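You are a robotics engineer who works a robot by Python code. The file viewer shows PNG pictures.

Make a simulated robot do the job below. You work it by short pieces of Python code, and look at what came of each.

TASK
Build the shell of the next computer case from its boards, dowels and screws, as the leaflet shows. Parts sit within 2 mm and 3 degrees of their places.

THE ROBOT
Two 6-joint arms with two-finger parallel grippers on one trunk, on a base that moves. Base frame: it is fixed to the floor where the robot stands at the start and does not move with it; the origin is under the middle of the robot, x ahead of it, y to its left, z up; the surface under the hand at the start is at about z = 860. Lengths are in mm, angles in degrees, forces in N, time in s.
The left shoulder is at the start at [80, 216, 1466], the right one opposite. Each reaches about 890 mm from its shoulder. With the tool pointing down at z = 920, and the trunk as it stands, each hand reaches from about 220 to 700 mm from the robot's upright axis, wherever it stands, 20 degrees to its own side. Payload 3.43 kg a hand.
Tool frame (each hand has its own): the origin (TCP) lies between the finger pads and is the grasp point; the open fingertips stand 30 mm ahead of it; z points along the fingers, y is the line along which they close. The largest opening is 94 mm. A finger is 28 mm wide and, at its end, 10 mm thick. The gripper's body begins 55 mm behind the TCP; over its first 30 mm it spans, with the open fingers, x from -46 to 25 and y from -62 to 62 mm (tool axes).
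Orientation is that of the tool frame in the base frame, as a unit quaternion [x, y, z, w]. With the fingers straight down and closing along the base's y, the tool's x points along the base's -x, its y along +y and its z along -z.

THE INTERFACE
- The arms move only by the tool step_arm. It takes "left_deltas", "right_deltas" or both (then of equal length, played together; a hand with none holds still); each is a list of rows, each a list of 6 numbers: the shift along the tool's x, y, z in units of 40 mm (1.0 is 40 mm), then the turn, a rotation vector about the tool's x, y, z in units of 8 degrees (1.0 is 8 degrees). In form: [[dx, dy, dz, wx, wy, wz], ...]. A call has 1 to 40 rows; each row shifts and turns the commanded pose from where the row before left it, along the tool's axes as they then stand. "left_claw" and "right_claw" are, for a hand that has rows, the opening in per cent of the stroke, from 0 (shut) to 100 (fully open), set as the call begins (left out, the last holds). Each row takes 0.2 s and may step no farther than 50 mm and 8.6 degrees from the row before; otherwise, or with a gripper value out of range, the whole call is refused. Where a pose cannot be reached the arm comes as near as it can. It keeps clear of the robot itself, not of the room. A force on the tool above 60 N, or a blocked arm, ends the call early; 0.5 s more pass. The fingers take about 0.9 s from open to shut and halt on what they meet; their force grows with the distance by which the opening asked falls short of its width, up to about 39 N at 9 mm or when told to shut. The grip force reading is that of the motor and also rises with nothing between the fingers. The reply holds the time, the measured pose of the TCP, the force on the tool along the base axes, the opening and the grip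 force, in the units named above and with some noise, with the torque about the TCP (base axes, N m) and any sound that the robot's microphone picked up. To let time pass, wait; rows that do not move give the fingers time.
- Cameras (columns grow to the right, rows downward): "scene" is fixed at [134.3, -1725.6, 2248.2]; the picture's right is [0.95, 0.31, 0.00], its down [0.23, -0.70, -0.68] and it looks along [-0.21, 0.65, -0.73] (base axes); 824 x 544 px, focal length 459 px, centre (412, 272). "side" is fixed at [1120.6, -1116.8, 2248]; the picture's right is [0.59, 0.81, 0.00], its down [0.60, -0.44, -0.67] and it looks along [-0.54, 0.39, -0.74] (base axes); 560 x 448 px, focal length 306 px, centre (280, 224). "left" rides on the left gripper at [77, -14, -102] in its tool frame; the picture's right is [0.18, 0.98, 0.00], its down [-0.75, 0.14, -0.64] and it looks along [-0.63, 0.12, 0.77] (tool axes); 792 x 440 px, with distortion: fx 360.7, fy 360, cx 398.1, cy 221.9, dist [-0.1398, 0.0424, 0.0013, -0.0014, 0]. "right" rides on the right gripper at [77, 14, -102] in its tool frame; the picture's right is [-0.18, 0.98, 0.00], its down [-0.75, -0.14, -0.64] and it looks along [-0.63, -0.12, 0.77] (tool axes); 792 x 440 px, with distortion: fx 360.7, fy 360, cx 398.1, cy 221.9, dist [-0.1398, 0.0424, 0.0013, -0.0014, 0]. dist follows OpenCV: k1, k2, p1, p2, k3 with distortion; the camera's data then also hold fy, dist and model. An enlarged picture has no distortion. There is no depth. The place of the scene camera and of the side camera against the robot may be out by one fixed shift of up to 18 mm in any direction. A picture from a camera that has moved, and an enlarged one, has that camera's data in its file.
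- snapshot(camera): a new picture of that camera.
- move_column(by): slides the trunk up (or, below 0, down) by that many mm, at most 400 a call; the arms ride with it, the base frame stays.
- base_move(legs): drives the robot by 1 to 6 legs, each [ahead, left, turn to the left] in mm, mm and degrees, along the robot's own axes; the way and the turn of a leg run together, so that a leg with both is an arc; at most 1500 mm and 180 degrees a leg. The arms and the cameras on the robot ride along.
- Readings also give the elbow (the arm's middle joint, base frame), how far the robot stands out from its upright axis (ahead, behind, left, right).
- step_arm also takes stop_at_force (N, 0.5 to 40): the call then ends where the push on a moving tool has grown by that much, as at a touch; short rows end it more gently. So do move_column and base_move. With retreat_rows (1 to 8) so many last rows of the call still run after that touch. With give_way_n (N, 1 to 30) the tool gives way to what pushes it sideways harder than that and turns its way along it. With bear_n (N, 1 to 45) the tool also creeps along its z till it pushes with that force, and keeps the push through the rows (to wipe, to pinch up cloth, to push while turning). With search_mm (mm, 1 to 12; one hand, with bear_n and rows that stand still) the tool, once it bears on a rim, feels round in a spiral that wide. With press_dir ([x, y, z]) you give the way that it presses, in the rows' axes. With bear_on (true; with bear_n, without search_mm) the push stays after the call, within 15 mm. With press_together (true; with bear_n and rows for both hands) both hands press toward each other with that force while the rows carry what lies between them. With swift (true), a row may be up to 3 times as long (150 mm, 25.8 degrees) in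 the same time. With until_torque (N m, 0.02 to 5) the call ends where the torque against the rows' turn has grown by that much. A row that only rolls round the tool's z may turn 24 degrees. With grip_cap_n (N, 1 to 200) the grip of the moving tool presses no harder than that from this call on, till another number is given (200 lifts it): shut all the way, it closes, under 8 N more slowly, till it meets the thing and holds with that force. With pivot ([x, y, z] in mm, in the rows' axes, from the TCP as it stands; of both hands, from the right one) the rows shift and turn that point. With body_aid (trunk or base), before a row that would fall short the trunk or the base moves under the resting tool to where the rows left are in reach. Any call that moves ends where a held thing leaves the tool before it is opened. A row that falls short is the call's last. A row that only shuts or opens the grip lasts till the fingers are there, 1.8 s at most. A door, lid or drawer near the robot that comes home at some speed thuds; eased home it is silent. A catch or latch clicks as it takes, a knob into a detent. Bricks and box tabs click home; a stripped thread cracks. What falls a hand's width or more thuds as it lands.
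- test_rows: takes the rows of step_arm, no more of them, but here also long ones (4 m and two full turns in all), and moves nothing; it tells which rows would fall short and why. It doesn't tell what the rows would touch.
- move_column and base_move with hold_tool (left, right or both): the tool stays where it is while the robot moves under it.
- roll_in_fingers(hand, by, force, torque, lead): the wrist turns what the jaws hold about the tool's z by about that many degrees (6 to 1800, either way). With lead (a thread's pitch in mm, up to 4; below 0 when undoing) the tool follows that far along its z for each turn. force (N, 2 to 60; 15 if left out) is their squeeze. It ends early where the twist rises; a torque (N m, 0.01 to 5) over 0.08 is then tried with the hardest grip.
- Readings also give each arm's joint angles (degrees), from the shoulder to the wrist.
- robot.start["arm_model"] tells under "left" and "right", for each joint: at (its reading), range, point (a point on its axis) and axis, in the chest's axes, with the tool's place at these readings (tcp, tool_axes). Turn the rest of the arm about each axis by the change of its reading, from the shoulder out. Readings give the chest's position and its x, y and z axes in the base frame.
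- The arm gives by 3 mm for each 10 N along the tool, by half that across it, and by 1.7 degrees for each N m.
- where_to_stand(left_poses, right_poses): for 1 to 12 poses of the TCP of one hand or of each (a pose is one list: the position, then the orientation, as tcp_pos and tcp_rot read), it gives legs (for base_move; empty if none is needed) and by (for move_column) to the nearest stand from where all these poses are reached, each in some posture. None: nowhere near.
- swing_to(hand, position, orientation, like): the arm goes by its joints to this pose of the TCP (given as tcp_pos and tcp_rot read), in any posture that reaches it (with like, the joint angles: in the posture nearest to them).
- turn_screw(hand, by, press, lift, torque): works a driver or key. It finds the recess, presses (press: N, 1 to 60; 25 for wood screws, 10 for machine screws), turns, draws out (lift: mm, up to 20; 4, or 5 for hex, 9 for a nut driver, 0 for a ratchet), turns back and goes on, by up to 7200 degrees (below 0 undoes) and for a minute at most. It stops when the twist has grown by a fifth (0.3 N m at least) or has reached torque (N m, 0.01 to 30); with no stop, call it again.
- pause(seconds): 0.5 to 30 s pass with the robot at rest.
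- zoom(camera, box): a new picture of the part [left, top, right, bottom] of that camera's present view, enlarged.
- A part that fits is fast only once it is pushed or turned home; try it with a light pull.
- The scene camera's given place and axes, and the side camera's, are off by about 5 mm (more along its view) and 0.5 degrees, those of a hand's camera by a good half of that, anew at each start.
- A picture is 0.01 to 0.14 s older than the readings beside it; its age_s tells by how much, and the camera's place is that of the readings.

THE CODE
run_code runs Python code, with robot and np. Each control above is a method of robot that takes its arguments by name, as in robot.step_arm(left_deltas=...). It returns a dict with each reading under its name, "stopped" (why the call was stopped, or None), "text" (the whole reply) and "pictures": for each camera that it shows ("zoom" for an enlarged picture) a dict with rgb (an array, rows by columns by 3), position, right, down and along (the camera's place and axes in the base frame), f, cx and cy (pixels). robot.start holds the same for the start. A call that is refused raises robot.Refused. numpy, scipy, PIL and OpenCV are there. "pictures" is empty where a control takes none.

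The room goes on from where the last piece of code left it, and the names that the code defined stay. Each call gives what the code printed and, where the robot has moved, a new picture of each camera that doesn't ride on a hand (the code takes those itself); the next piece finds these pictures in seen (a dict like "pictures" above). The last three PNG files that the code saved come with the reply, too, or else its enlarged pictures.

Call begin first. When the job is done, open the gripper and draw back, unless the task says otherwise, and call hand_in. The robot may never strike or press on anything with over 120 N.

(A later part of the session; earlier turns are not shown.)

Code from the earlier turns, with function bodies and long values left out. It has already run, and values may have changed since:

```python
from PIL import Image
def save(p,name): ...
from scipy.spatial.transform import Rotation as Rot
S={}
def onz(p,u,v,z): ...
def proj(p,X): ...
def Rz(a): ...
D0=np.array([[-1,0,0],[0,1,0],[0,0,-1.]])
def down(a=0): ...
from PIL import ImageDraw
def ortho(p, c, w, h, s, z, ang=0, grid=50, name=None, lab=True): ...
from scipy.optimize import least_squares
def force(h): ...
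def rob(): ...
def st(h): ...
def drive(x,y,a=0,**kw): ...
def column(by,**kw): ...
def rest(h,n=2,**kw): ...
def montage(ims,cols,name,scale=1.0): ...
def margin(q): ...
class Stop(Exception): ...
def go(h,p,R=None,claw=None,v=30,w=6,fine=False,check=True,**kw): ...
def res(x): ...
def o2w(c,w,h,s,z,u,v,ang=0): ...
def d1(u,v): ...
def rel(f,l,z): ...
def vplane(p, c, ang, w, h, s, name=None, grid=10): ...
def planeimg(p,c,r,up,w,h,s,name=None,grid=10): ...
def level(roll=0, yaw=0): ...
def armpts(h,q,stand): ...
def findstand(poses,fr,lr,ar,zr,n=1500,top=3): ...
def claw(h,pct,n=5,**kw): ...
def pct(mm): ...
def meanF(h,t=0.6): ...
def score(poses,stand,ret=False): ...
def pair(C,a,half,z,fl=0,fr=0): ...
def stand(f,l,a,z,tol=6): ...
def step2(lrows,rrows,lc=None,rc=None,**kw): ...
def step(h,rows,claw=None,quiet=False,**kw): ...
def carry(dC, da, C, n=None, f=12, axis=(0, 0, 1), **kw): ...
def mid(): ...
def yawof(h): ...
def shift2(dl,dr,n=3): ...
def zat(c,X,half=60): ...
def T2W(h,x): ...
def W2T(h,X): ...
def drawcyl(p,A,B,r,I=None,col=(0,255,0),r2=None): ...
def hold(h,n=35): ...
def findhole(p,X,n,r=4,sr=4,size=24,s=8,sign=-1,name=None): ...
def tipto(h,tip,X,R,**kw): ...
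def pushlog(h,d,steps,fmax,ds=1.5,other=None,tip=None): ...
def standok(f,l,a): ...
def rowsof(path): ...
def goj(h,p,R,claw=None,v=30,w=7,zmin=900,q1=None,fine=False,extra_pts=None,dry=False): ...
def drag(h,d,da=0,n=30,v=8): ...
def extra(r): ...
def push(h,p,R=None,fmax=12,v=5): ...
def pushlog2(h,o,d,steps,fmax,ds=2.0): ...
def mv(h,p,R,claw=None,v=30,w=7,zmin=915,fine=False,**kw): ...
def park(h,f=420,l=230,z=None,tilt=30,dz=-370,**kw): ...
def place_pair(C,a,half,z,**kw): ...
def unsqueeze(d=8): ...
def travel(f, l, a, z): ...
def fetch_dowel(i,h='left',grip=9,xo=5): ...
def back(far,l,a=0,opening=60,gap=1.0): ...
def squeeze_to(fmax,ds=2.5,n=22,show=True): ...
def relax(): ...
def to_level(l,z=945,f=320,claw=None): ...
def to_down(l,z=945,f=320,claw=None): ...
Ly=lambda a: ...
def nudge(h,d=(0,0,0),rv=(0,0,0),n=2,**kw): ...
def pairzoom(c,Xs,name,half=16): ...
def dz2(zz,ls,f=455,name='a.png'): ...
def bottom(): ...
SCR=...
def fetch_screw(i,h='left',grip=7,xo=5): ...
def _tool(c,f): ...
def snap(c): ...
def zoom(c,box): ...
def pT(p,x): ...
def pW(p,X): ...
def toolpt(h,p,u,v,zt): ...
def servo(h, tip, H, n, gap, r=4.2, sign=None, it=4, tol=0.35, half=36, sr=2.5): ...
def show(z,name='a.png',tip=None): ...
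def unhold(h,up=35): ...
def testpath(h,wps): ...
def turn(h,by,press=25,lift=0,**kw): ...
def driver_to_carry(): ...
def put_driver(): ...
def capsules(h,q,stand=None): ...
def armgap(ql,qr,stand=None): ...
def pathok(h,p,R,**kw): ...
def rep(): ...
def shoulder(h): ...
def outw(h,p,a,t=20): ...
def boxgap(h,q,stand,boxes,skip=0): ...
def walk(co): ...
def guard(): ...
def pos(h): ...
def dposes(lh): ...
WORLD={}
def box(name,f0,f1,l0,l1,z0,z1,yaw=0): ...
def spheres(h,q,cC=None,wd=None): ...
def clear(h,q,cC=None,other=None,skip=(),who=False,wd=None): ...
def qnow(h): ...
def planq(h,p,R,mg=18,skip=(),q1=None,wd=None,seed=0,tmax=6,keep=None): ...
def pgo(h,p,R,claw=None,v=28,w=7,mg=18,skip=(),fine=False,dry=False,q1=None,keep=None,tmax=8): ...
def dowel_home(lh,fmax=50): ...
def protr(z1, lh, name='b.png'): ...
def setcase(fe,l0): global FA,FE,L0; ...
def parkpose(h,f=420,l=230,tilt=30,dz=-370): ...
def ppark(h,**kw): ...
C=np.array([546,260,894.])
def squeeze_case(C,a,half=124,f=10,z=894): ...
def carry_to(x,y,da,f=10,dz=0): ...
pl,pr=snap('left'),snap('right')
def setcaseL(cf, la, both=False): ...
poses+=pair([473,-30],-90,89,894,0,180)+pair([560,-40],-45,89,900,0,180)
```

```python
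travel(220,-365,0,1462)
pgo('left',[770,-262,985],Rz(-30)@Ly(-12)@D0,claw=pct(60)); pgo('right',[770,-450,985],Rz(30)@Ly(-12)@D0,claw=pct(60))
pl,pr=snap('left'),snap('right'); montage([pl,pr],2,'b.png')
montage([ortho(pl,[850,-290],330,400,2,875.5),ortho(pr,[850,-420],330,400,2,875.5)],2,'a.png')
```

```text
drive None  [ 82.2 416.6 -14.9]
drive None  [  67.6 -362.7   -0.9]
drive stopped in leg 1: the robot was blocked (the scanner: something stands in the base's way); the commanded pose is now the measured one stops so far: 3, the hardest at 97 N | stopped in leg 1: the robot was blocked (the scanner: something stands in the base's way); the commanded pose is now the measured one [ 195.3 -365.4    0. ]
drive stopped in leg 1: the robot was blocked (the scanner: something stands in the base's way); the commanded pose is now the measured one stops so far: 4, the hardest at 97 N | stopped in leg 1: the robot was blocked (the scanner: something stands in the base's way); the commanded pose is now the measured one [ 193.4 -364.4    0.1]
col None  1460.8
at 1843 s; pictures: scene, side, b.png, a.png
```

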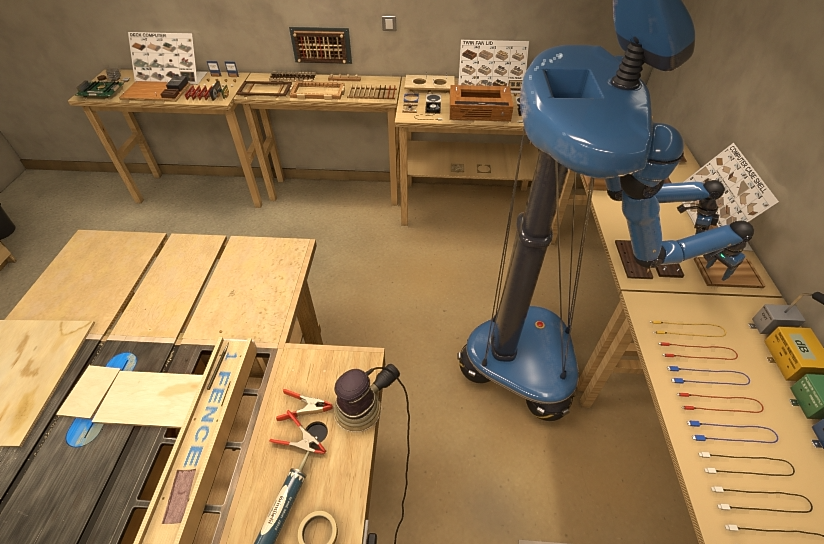

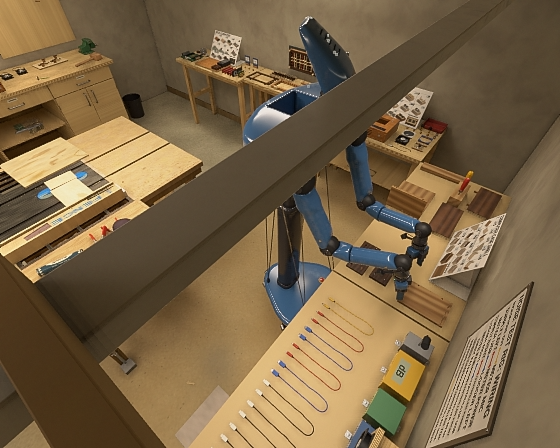

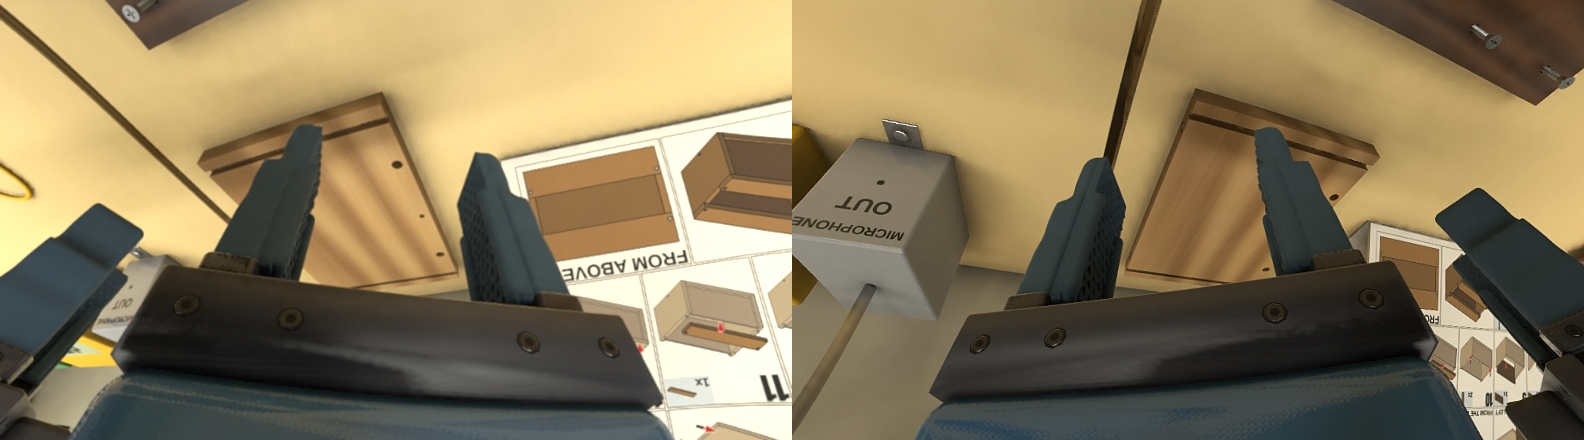

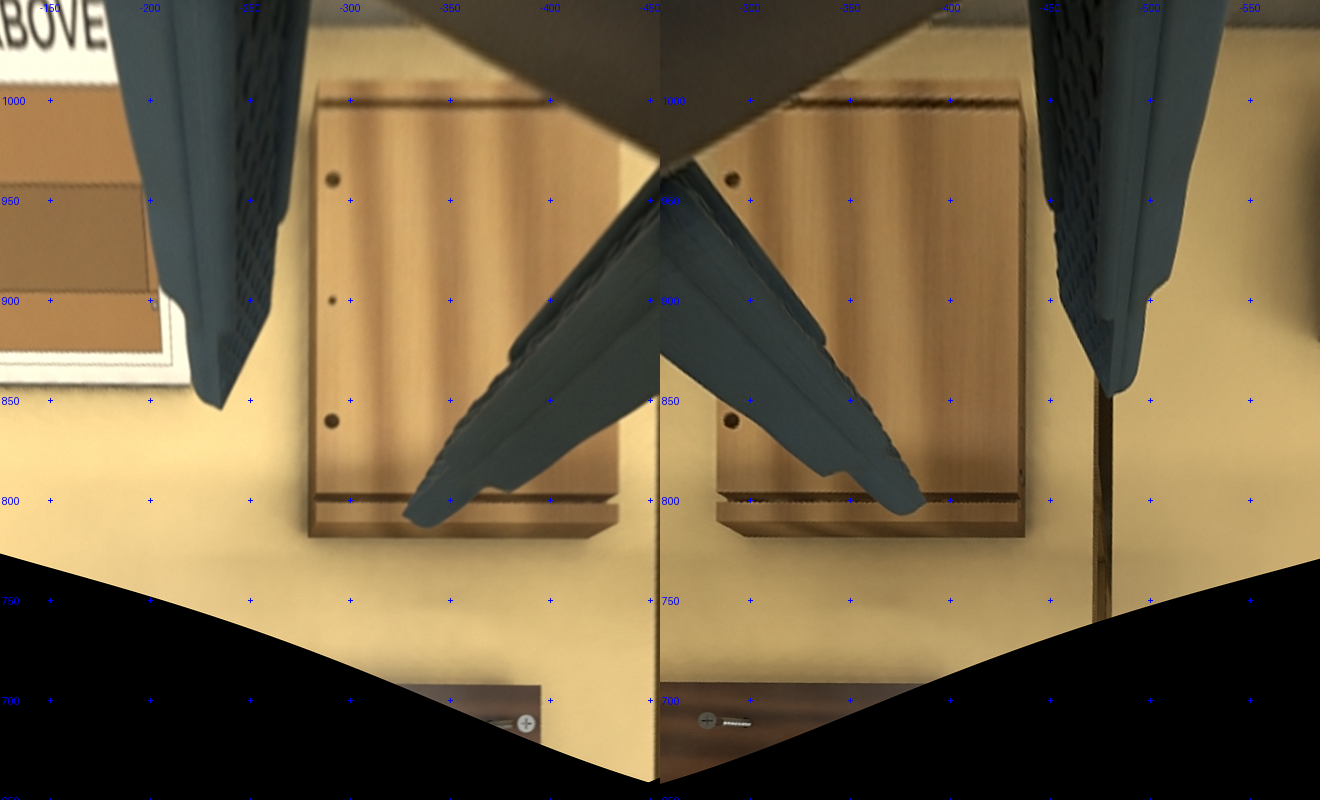

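```python
def stand(f,l,a,z,tol=6):
    dz=z-S['chest position'][2]
    if dz>3: column(min(dz,S['trunk travel left (down, up)'][1]-1))
    r=drive(f,l,a)
    if r['stopped']: raise Stop('base stopped')
    p=rob()
    if np.hypot(p[0]-f,p[1]-l)>tol*2 or abs(p[2]-a)>2: drive(f,l,a)
    if dz<-3: column(dz)
box('trays',475,710,-420,-185,860,897); box('boxes',875,1050,-2000,-570,860,1150); box('sideB',790,1011,-434.5,-283,860,876)
box('leaflet_lo',862,1050,-226,144,860,920); box('leaflet_mid',890,1050,-226,144,920,980); box('leaflet_hi',922,1050,-226,144,980,1165)
for zc in (1460,1440,1420,1400):
    stn=(*rob(),zc); out=[]
    for ps in (pair([835,-358.7],0,96,894,0,180),pair([835,-358.7],0,89,955,0,180),pair([650,-358.7],0,89,955,0,180),pair([650,-70],0,89,950,0,180),pair([650,-70],0,89,894,0,180)):
        m,qs=score(ps,stn,True); cC=(np.array([stn[0],stn[1],zc]),Rz(stn[2]))
        out.append((round(m),[None if q is None else (lambda c:(round(c[0]),c[1]))(clear(h,q,cC,None,('bench','sideB'),True)) for (h,_,_),q in zip(ps,qs)]))
    print(zc,out)
```

```text
1460 [(8, [(12, 'leaflet_mid'), (16, 'boxes')]), (26, [(29, 'leaflet_mid'), (22, 'boxes')]), (9, [(27, 'trays'), (32, 'trays')]), (10, [(62, 'sideA'), (27, 'trays')]), (16, [(45, 'sideA'), (8, 'trays')])]
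1440 [(17, [(12, 'leaflet_mid'), (16, 'boxes')]), (22, [(29, 'leaflet_mid'), (22, 'boxes')]), (5, [(27, 'trays'), (32, 'trays')]), (7, [(62, 'sideA'), (27, 'trays')]), (16, [(45, 'sideA'), (8, 'trays')])]
1420 [(23, [(12, 'leaflet_mid'), (16, 'boxes')]), (19, [(29, 'leaflet_mid'), (22, 'boxes')]), (2, [(27, 'trays'), (32, 'trays')]), (3, [(63, 'sideA'), (27, 'trays')]), (13, [(45, 'sideA'), (8, 'trays')])]
1400 [(26, [(12, 'leaflet_mid'), (16, 'boxes')]), (15, [(29, 'leaflet_mid'), (22, 'boxes')]), (-2, [(27, 'trays'), (32, 'trays')]), (0, [(63, 'sideA'), (27, 'trays')]), (9, [(45, 'sideA'), (8, 'trays')])]
at 1843 s; pictures: none, as the robot has not moved
```

```python
column(1448-S['chest position'][2])
C=np.array([838,-358.7])
for h,p_,R in pair(C,0,92,935,0,180): pgo(h,p_,R,claw=pct(46),v=15,mg=10)
squeeze_case(C,0,half=89,f=7)
carry_to(776,-358.7,0,f=7)
unsqueeze(7)
shift2(np.array([0,2,40.]),np.array([0,-2,40.]),n=4)
pl,pr=snap('left'),snap('right')
montage([ortho(pl,[830,-310],200,300,2.6,875.5),ortho(pr,[830,-410],200,300,2.6,875.5)],2,'a.png')
```

```text
col None  1449.8
[ 837.4 -359.2  892.8] -89.9 90.0 [0.9 7.  1. ] [ 0.1 -7.3 -1.1]
[ 775.7 -358.5  893.3] -90.1 89.9 [1.1 7.6 0.8] [ 1.5 -7.7  1.3]
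[-0.4 -0.5  0.2] [0.1 0.7 0. ]
at 1862 s; pictures: scene, side, a.png
```

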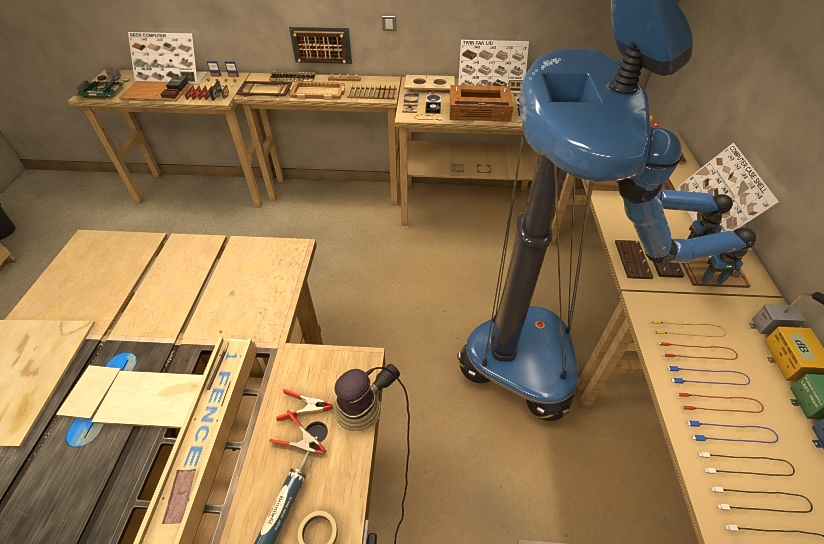

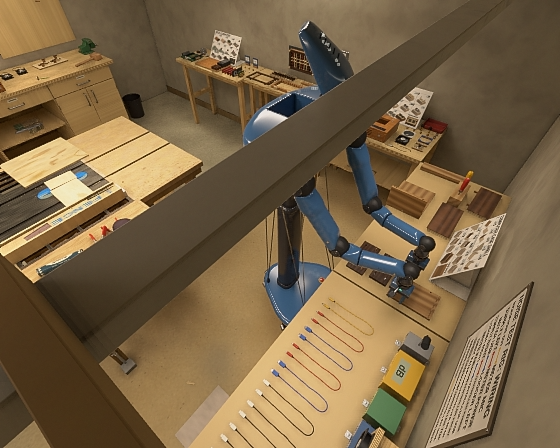

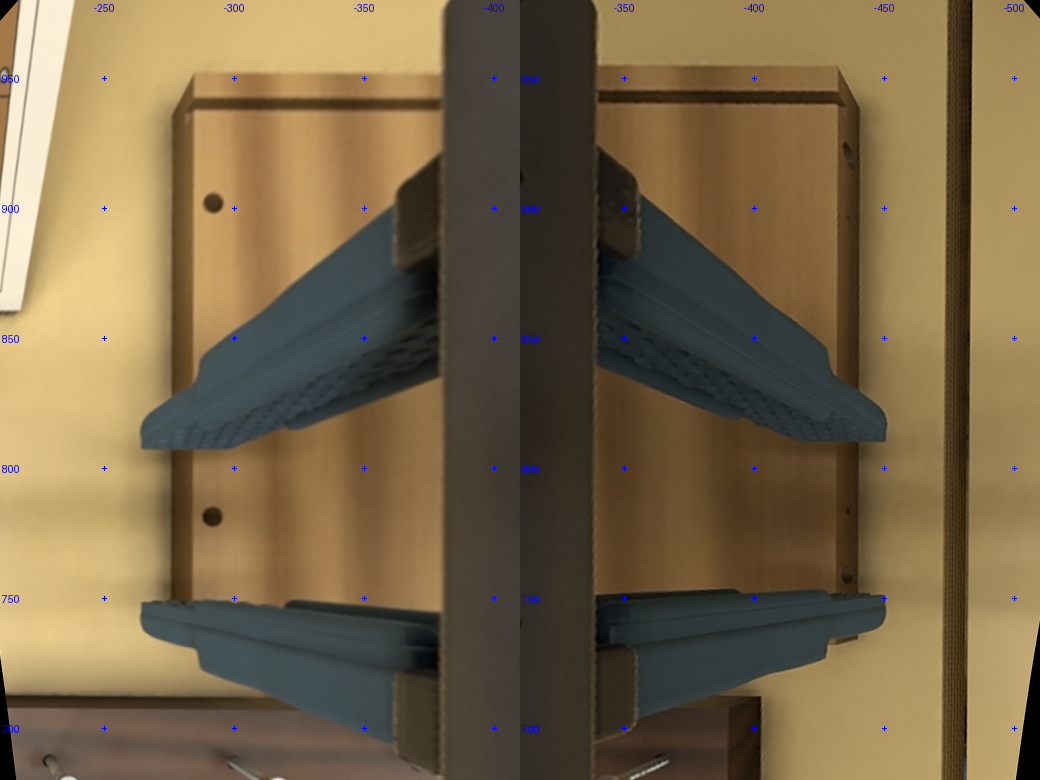

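```python
C=np.array([841,-358.6])
step2([[0]*6]*3,[[0]*6]*3,pct(70),pct(70))
squeeze_case(C,0,half=89,f=14)
m=mid(); r=carry([0,0,15],0,m,n=4,f=14); rep()
r=carry([-10,0,47],0,mid(),n=5,f=14); rep()
montage([snap('left'),snap('right')],2,'a.png')
```

```text
[ 841.9 -358.7  893.4] -90.4 89.7 [-1.5 13.1  2.5] [  1.3 -12.9  -1.4]
[ 842.  -357.8  906.6] -90.2 89.9 [-0.5 13.2 -1.4] [  0.6 -13.6  -2.5]
[ 831.5 -358.6  953.6] -90.1 89.8 [ 0.5 12.3 -1.6] [ -0.7 -12.9  -2.2]
at 1878 s; pictures: scene, side, a.png
```

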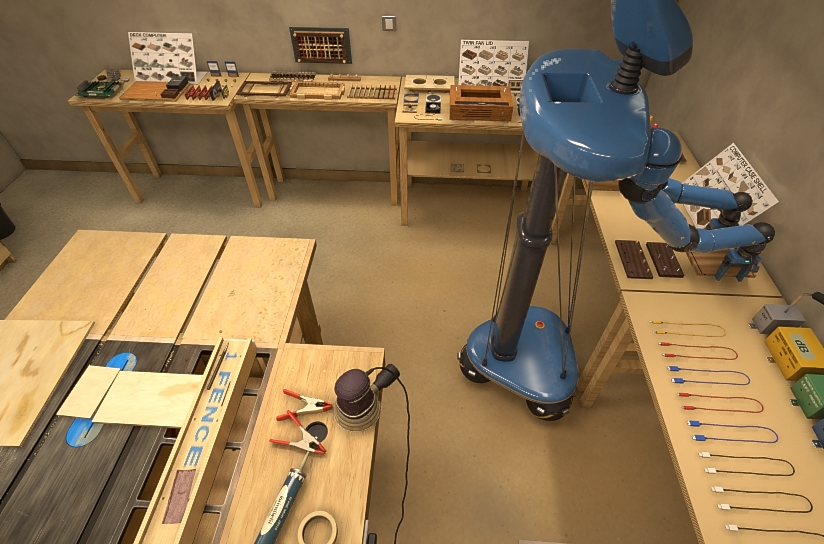

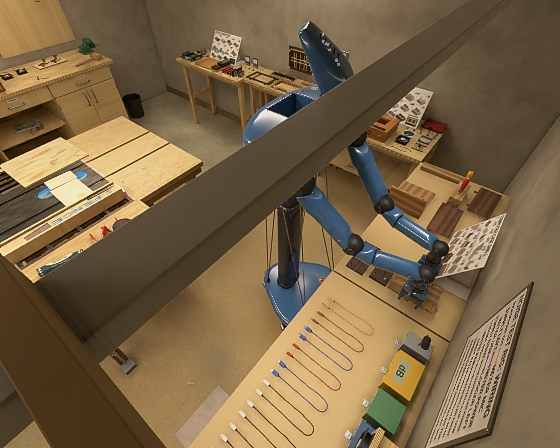

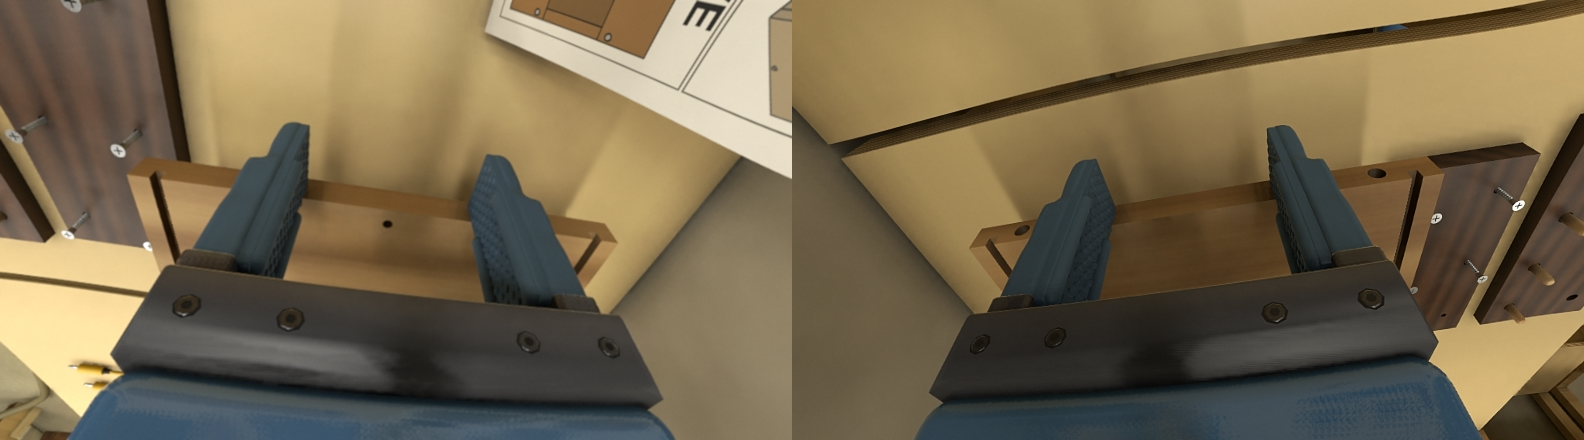

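```python
carry_to(705,-335,0,f=14); carry_to(665,-60,0,f=14)
r=carry([0,0,905-mid()[2]],0,mid(),n=6,f=14); rep()
for i in range(8):
    r=carry([0,0,-2.5],0,mid(),n=2,f=14); fz=force('left')[2]+force('right')[2]; print(mid().round(1),round(fz,1))
    if fz>0 or mid()[2]<892: break
montage([snap('left'),snap('right')],2,'a.png')
```

```text
[ 704.3 -334.9  954.6] -90.2 89.8 [-0.3 14.7 -0.8] [ -0.1 -14.5  -2.8]
[665.5 -60.9 954.7] -90.1 89.7 [0.4 2.6 1.7] [ 0.7 -2.6 -2. ]
  >>  right hand out of reach, approached as far as the arm can: row 3 (row 3: the arm is stretched; short by 8.0 mm and 0.0 degrees)
[665.1 -62.7 934.6] -90.1 89.7 [-0.2  8.4  4.3] [ 1.4 -9.4 -4. ]
  >>  right hand out of reach, approached as far as the arm can: row 1 (row 1: the arm is stretched; short by 0.0 mm and 0.0 degrees)
[664.9 -62.3 933.6] -0.7
  >>  right hand out of reach, approached as far as the arm can: row 1 (row 1: the arm is stretched; short by 0.0 mm and 0.0 degrees)
[664.7 -62.9 931.8] 0.9
at 1888 s; pictures: scene, side, a.png
```

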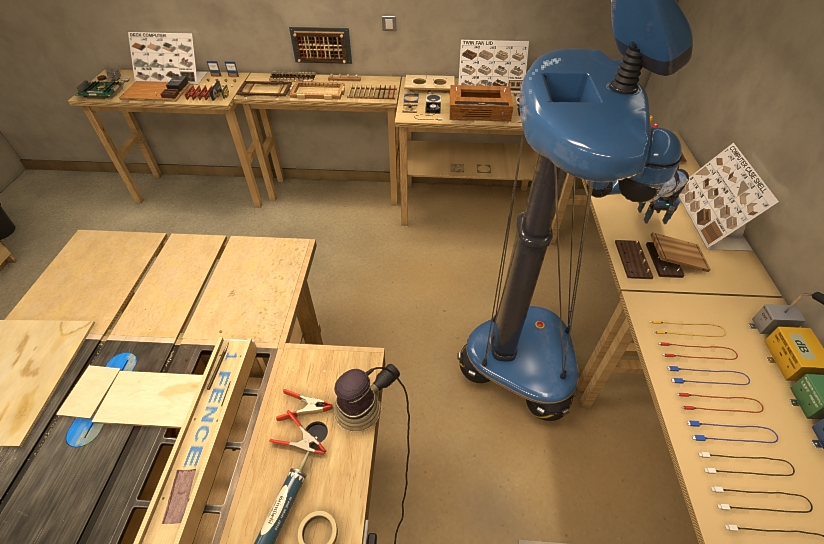

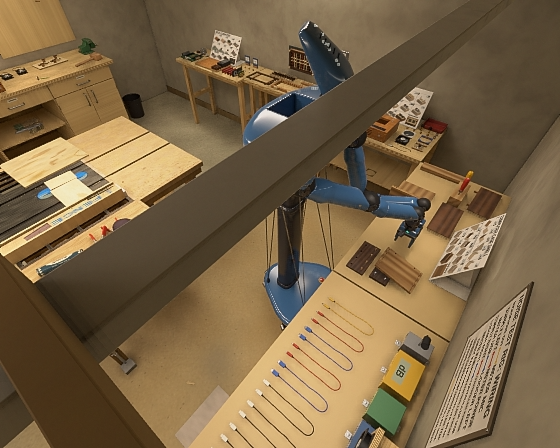

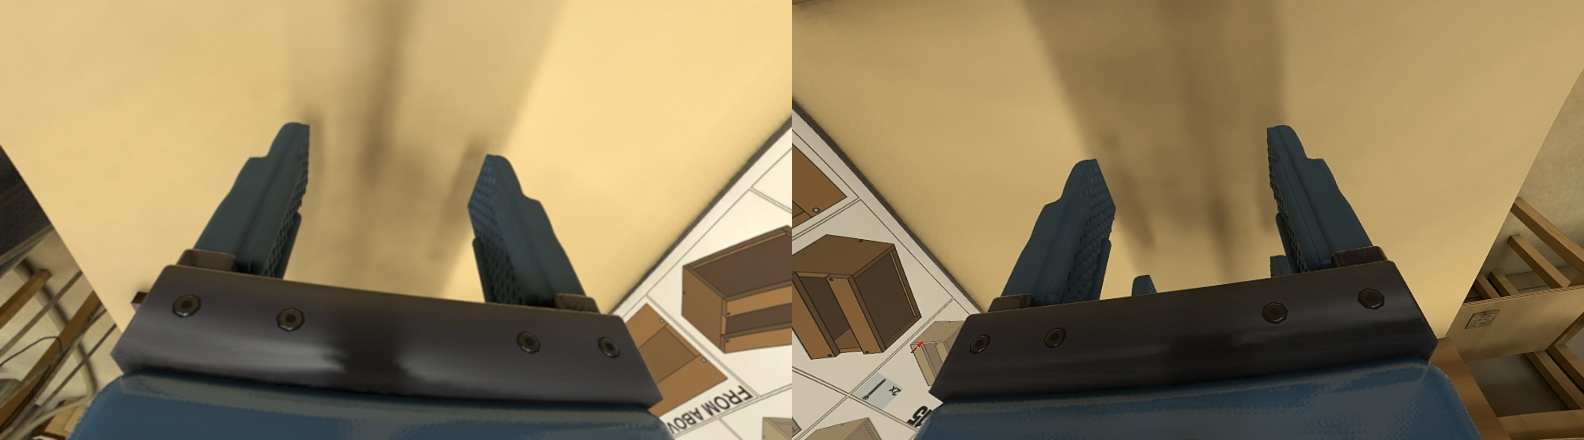

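```python
print(st('left'));print(st('right'))
shift2(np.array([0,40,25.]),np.array([-20,-30,25.]),n=6); print(st('left'));print(st('right'))
z=zoom('scene',[600,215,730,301]); save(z,'a.png'); z2=zoom('side',[335,225,435,305]); save(z2,'b.png')
```

```text
left p=[664.7 -19.4 926. ] z=[ 0.002 -0.029 -1.   ] y=[ 1.    -0.002  0.002] F=[-2.4 12.2  5.7] T=[-1.06 -0.16 -0.12] w=69.9 g=0.1 J=[  19.   10.   93.    2. -103. -109.]
right p=[ 664.7 -106.3  937.7] z=[-0.008  0.011 -1.   ] y=[-1.     0.008  0.009] F=[  2.9 -12.7  -4.8] T=[ 0.54  0.11 -0.06] w=70.3 g=0.0 J=[-50.  57.  13.   1. -70. -40.]
left p=[666.2  16.7 950.4] z=[-0.003  0.    -1.   ] y=[ 1.    -0.007 -0.003] F=[ 0.4  0.7 -0.5] T=[-0.01 -0.02  0.  ] w=69.9 g=0.1 J=[  23.   12.   94.    0. -107. -113.]
right p=[ 643.8 -133.7  966.3] z=[-0.006  0.001 -1.   ] y=[-1.     0.002  0.006] F=[ 0.3  0.7 -0.2] T=[-0.04  0.03  0.01] w=70.3 g=0.1 J=[-50.  40.  54.   0. -93. -40.]
at 1890 s; pictures: scene, side, a.png, b.png
```

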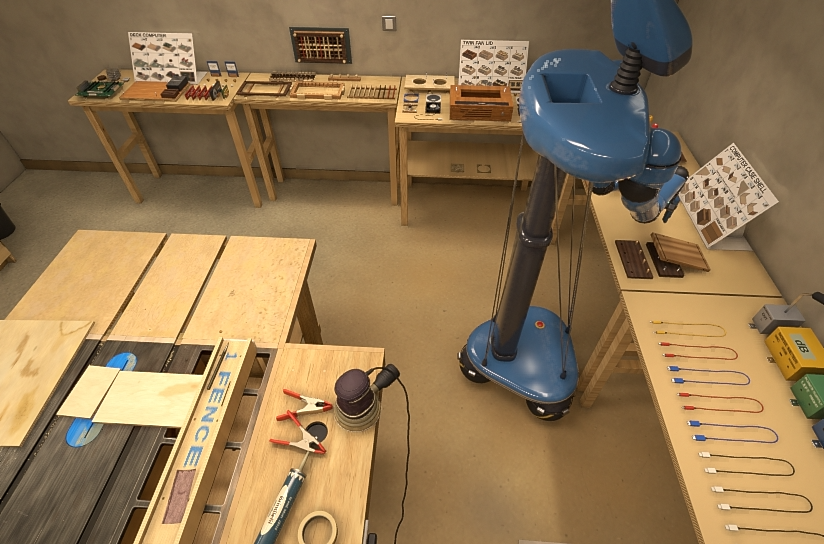

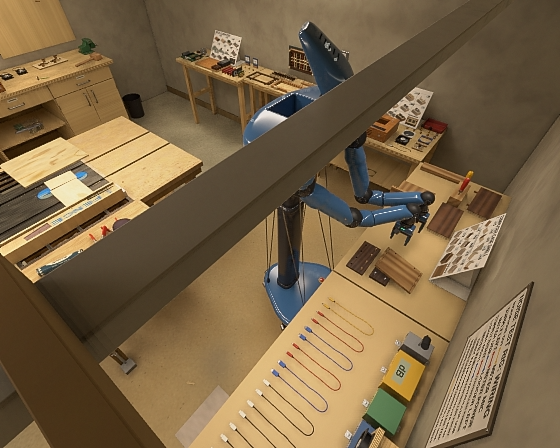

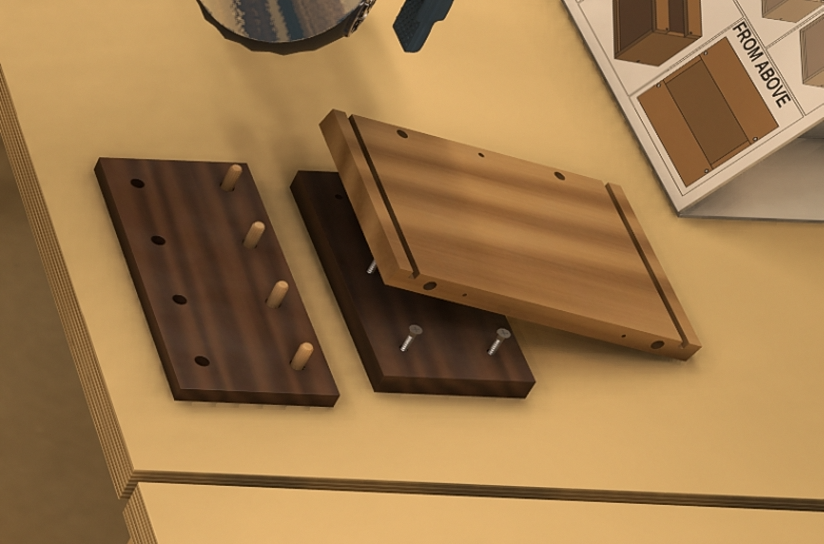

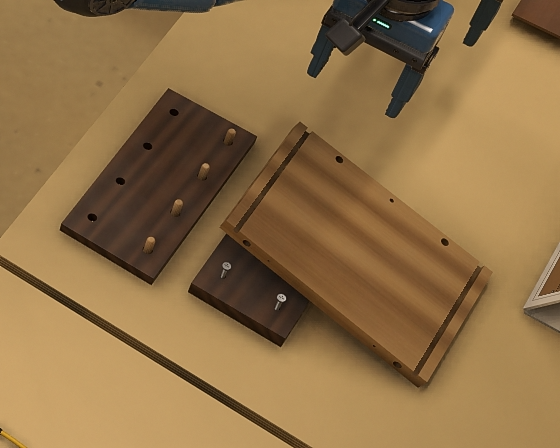

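```python
box('sideB',585,830,-360,-180,860,945)
column(1490-S['chest position'][2])
go('left',[660,40,1030],outw('left',[660,40,1030],-60,12),w=6)
go('right',[620,-150,1045],outw('right',[620,-150,1045],80,8),w=6)
pgo('right',[560,-420,1030],Rz(35)@Ly(-25)@D0)
pgo('left',[560,-130,1030],Rz(-35)@Ly(-25)@D0)
rest('left',2)
pl,pr=snap('left'),snap('right'); save(pl,'a.png'); save(pr,'b.png')
```

```text
col None  1488.2
at 1899 s; pictures: scene, side, a.png, b.png
```

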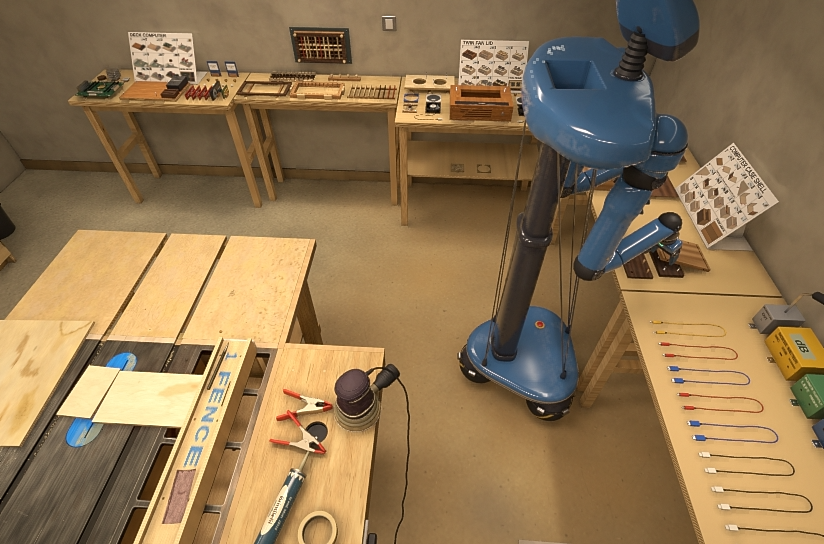

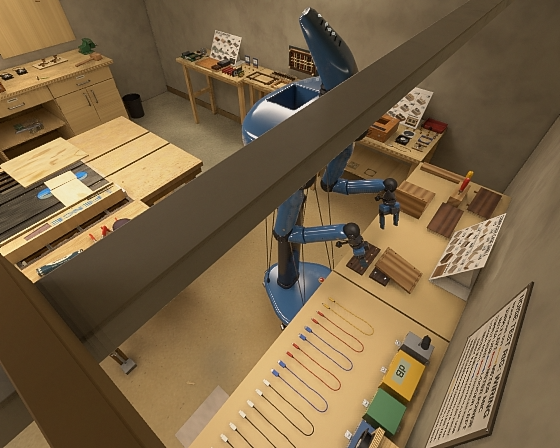

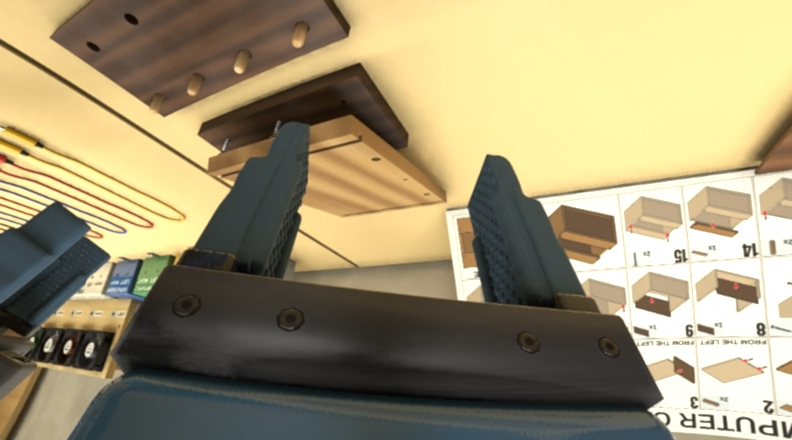

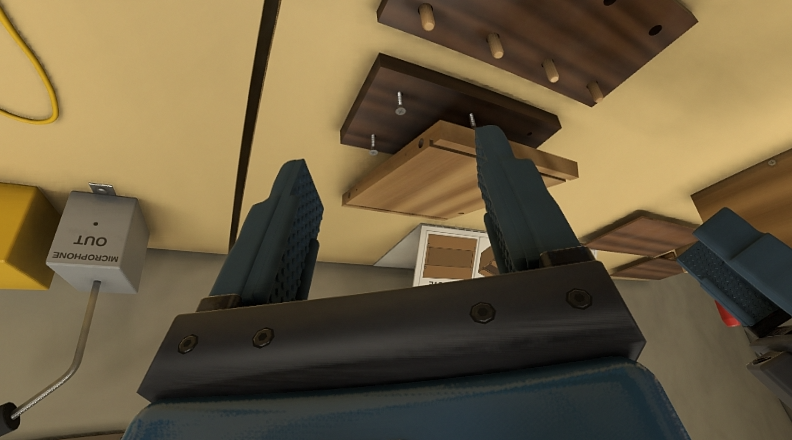

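```python
zl=zoom('left',[180,80,468,240]); zr=zoom('right',[315,80,603,240]); save(zl,'a.png'); save(zr,'b.png')
```

```text
at 1899 s; pictures: a.png, b.png
```

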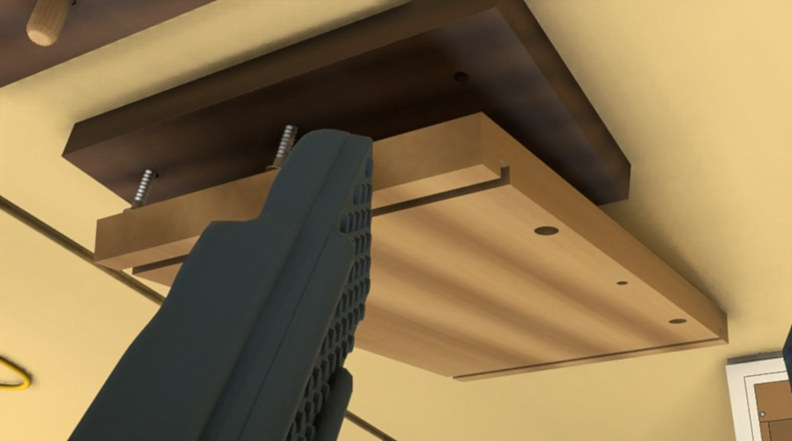

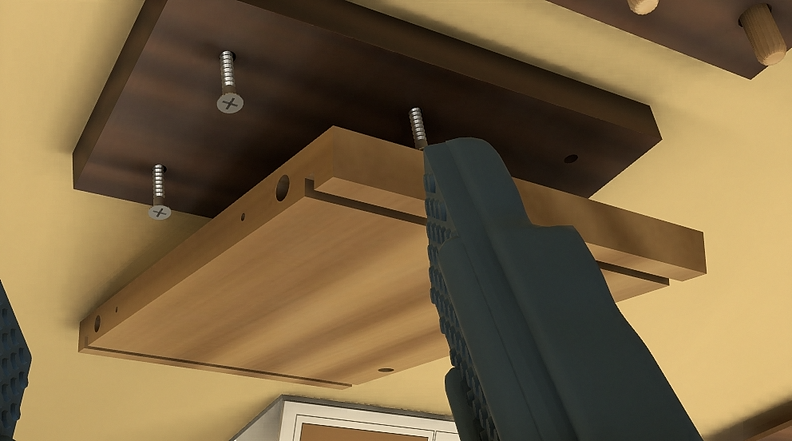

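```python
def fitpose(obs,p0,R0):
    def rs(x):
        R=Rot.from_rotvec(x[3:]).as_matrix()@R0
        return np.concatenate([proj(pc,x[:3]+R@np.array(m,float))[0]-np.array(uv) for pc,m,uv in obs])
    s_=least_squares(rs,np.r_[p0,0,0,0]); print('rms px',np.sqrt((s_.fun**2).mean()).round(2),s_.fun.round(1))
    return s_.x[:3],Rot.from_rotvec(s_.x[3:]).as_matrix()@R0
# local: x along length (front end 0), y=0 bottom edge, -150 top edge, z=0 outer face, 15 inner face
obs=[(zl,(0,0,0),(482,112)),(zl,(0,0,15),(483,165)),(zl,(220,0,0),(727,314)),(zl,(220,0,15),(728,342)),(zl,(0,-150,0),(97,220)),(zl,(0,-150,15),(94,262)),(zl,(220,-150,15),(459,380)),(zl,(50,-7.5,15),(546,230.5)),(zl,(170,-7.5,15),(678,321)),(zl,(110,-7.5,15),(622,283)),
 (zr,(0,-150,0),(334,126)),(zr,(0,-150,15),(333,174)),(zr,(220,-150,0),(80,322)),(zr,(220,-150,15),(78,351)),(zr,(0,0,0),(703,232)),(zr,(0,0,15),(706,273)),(zr,(170,-7.5,15),(386,370))]
pB,RsB=fitpose(obs,np.array([600,-190,920.]),Ly(16))
print(pB.round(1),RsB.round(3)); print('tilt',np.degrees(np.arcsin(-RsB[2,0])),'yaw',np.degrees(np.arctan2(RsB[1,0],RsB[0,0])),'roll',np.degrees(np.arcsin(RsB[2,1])))
for m in [(0,0,0),(0,-150,0),(220,0,0),(220,-150,0),(0,-75,7.5)]: print(m,(pB+RsB@np.array(m,float)).round(1))
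for i in range(1,6): print(i,SCR[i],(RsB.T@(SCR[i]-pB)).round(1))
print(onz(zr,230,103,896.2).round(1),onz(zr,160,212,896.2).round(1))
```

```text
rms px 1.19 [-0.7  1.5 -1.3  0.1 -1.9 -0.8 -1.   1.3  2.1 -0.7  1.7 -0.2  3.1  1.  -0.5  0.5 -1.9 -0.2 -1.2 -0.2  0.9 -1.3  1.9  1.8  0.4 -0.7  0.6  0.5 -0.5 -1.   0.2 -0.5 -0.2
 -1. ]
[ 614.2 -201.6  917.6] [[ 0.966  0.021  0.257]
 [-0.02   1.    -0.004]
 [-0.257 -0.001  0.966]]
tilt 14.91029592069627 yaw -1.2140907799710727 roll -0.05409588044410114
(0, 0, 0) [ 614.2 -201.6  917.6]
(0, -150, 0) [ 611.1 -351.6  917.7]
(220, 0, 0) [ 826.8 -206.1  861. ]
(220, -150, 0) [ 823.6 -356.1  861.1]
(0, -75, 7.5) [ 614.6 -276.6  924.9]
1 [ 633.3 -299.1  896.2] [ 25.9 -97.1 -15.3]
2 [ 632.8 -369.1  896.2] [  26.9 -167.1  -15.2]
3 [ 689.1 -229.4  896.2] [ 78.4 -26.2  -1.3]
4 [ 688.5 -299.5  896.2] [ 79.3 -96.3  -1.1]
5 [ 688.  -369.6  896.2] [  80.2 -166.4   -1. ]
[ 633.5 -370.4  896.2] [ 688.7 -370.7  896.2]
at 1899 s; pictures: none, as the robot has not moved
```

```python
def RP(tilt,roll,yaw=0): return Rz(yaw)@Ly(tilt)@level(roll)
print(RP(23.5,90)[:,2],RP(23.5,90)[:,0])
Pp=np.array([639.1,-270.5,950.]); zt=RP(23.5,90,-1.2)[:,2]
for hnd in('right',):
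  for roll in (90,-90):
    poses=[(hnd,Pp,RP(23.5,roll,-1.2)),(hnd,Pp-zt*65,RP(23.5,roll,-1.2)),(hnd,Pp+[-20,0,60],RP(5,roll)),(hnd,Pp+[-40,0,80],RP(5,roll-90))]
    s_=findstand(poses,(-100,190),(-600,250),(-70,70),(1300,1503),n=500,top=2); print(hnd,roll)
```

```text
[ 0.917  0.    -0.399] [-0.  1. -0.]
51.8 [ -79.  218.   12. 1303.] [[47, 25, 80, 42, -51, 45], [52, 18, 95, 42, -59, 48], [50, 20, 86, 64, -43, 30], [52, 18, 92, 61, -47, -55]]
51.8 [ -14.  247.   -6. 1300.] [[29, 25, 80, 42, -51, 45], [33, 18, 95, 41, -60, 49], [32, 20, 86, 64, -43, 30], [34, 19, 92, 61, -47, -55]]
right 90
40.0 [  11.  250.    5. 1430.] [[47, 18, 66, -119, 43, 18], [52, 10, 83, -123, 52, 24], [51, 14, 72, -93, 45, -1], [53, 11, 79, 83, -48, 95]]
38.6 [ -76.  172.   22. 1444.] [[58, 19, 63, -119, 37, 19], [63, 9, 81, -125, 45, 26], [61, 14, 69, -90, 39, -4], [63, 10, 78, 84, -41, 93]]
right -90
at 1899 s; pictures: none, as the robot has not moved
```

```python
poses=[('right',Pp,RP(23.5,90,-1.2)),('right',Pp-zt*65,RP(23.5,90,-1.2)),('right',Pp+[-20,0,60],RP(5,90)),('right',Pp+[-40,0,80],RP(5,0))]
sA=findstand(poses,(-100,190),(-400,250),(-30,50),(1450,1503),n=300,top=1)
for y1 in (0,25,45):
    u_=Rz(y1)@np.array([1,0,0.]); pe=np.array([480,-70,928.]); ct=pe+u_*96; ct[2]=996
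    for ly in (y1,y1-180):
        ph=[('right',pe,level(0,y1)),('right',pe-u_*60,level(0,y1)),('left',ct,down(ly)),('left',ct+[0,0,50],down(ly))]
        print(y1,ly); s_=findstand(ph,(-100,190),(-400,250),(-50,50),(1450,1503),n=300,top=1)
```

```text
38.4 [  24.  250.    3. 1450.] [[45, 18, 63, 64, -42, 14], [50, 9, 80, 60, -50, 20], [48, 14, 68, 91, -45, -6], [50, 11, 76, 86, -48, -89]]
0 0
14.3 [ -49.  250.  -38. 1464.] [[-23, 21, 34, -24, 37, 20], [-21, 8, 54, 147, -32, -151], [-8, 51, 35, 0, -85, 46], [-8, 49, 47, 0, -96, 46]]
0 -180
14.3 [ -49.  250.  -38. 1464.] [[-23, 21, 34, -24, 37, 20], [-21, 8, 54, 147, -32, -151], [-8, 51, 35, 0, -85, -134], [-8, 49, 47, 0, -96, -134]]
25 25
20.1 [  32.  250.  -22. 1503.] [[12, 9, 43, 111, -66, -132], [22, 3, 51, 103, -73, -128], [-28, 44, 40, 0, -84, 75], [-28, 42, 53, 0, -95, 75]]
25 -155
20.1 [  32.  250.  -22. 1503.] [[12, 9, 43, 111, -66, -132], [22, 3, 51, 103, -73, -128], [-28, 44, 40, 0, -84, -105], [-28, 42, 53, 0, -95, -105]]
45 45
19.9 [  10.  155.   -0. 1503.] [[32, 3, 51, 98, -79, -127], [43, 1, 53, 91, -89, -126], [-39, 44, 41, 0, -85, 84], [-39, 42, 53, 0, -95, 84]]
45 -135
19.9 [  10.  155.   -0. 1503.] [[32, 3, 51, 98, -79, -127], [43, 1, 53, 91, -89, -126], [-39, 44, 41, 0, -85, -96], [-39, 42, 53, 0, -95, -96]]
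at 1899 s; pictures: none, as the robot has not moved
```

```python
y1=25; u_=Rz(y1)@np.array([1,0,0.]); pe=np.array([480,-70,928.]); ct=pe+u_*96; ct[2]=996
ph=[('right',pe,level(0,y1)),('right',pe-u_*60,level(0,y1)),('left',ct,down(y1-180)),('left',ct+[0,0,50],down(y1-180))]
sA=findstand(poses+ph,(-50,150),(100,260),(-30,10),(1460,1503),n=200,top=1)
ppark('left'); ppark('right')
travel(*sA)
del WORLD['sideB']; WORLD['sideB']=(pB+RsB@np.array([110,-75,7.5]),np.array([110,75,7.5]),RsB)
pre=Pp-zt*70
pgo('right',pre+[0,0,25],RP(23.5,90,-1.2),claw=pct(90)); go('right',pre,RP(23.5,90,-1.2),v=8,fine=True)
pr=snap('right'); J=Image.fromarray(np.asarray(pr['rgb']).astype(np.uint8)); dr=ImageDraw.Draw(J)
for m in [(0,0,0),(0,-150,0),(0,0,15),(0,-150,15),(220,0,15),(220,-150,15)]:
    uu,vv=proj(pr,pB+RsB@np.array(m,float))[0]; dr.ellipse([uu-3,vv-3,uu+3,vv+3],outline=(0,255,0))
J.save('a.png'); print(st('right'))
```

```text
11.1 [ -24.  151.  -15. 1494.] [[7, 33, 29, 98, -20, -17], [10, 16, 63, 59, -26, 24], [9, 24, 45, 121, -29, -37], [10, 18, 58, 107, -27, -111], [0, 5, 51, 124, -51, -137], [8, -3, 60, 116, -56, -131], [-24, 42, 45, 0, -87, -116], [-24, 41, 56, 0, -97, -116]]
col None  1496.6
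drive None  [ -31.  -364.5    0.1]
drive None  [-27.7 147.2 -15. ]
drive None  [-21.7 154.2 -15. ]
right p=[ 574.9 -269.   979.6] z=[ 0.916 -0.012 -0.402] y=[ 0.402 -0.012  0.916] F=[-0.2 -0.4  0.3] T=[-0.02  0.01 -0.01] w=90.2 g=0.0 J=[ 11.  15.  65.  58. -28.  24.]
at 1920 s; pictures: scene, side, a.png
```

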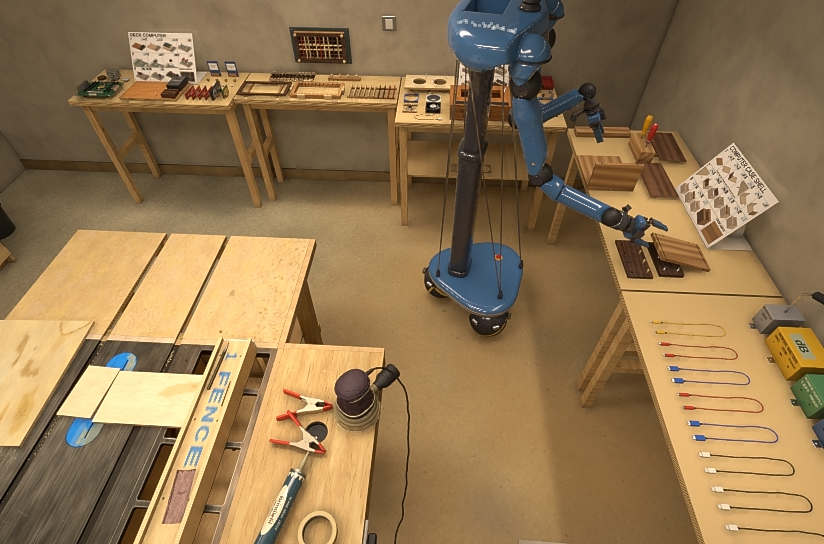

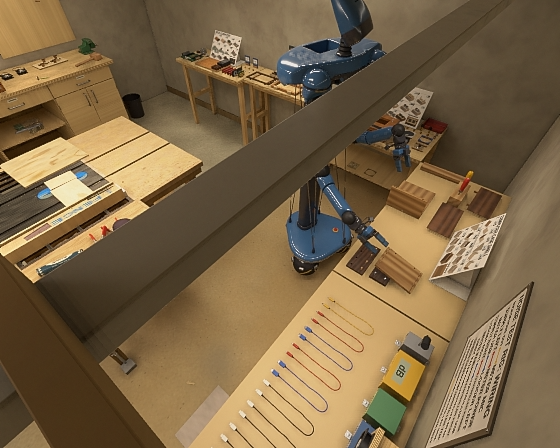

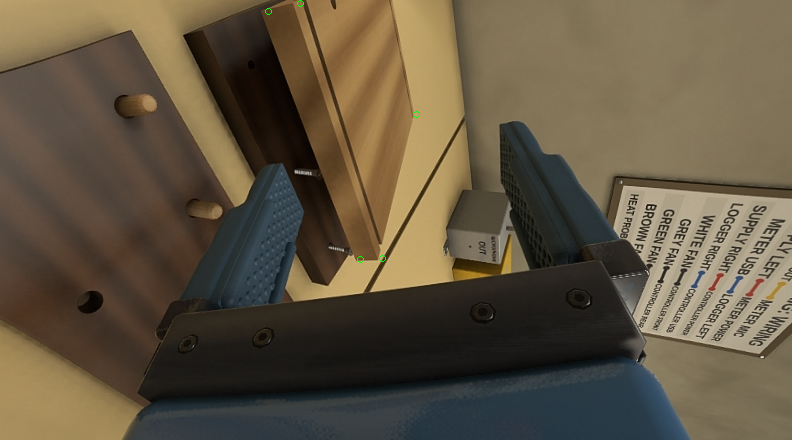

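```python
Pp=np.array([639.5,-270,948.]); Rp=RP(23.5,90,-1.2)
go('right',Pp-zt*70,Rp,v=4)
r=go('right',Pp,Rp,v=5,stop_at_force=2.5); print(st('right'))
rest('right',1); save(snap('right'),'a.png'); save(zoom('scene',[600,205,730,291]),'b.png')
```

```text
right p=[ 639.8 -270.5  948.3] z=[ 0.921 -0.017 -0.39 ] y=[ 0.39  -0.006  0.921] F=[0.4 0.6 0.6] T=[0.01 0.01 0.02] w=90.2 g=0.0 J=[  8.  34.  27. 103. -21. -22.]
at 1924 s; pictures: scene, side, a.png, b.png
```

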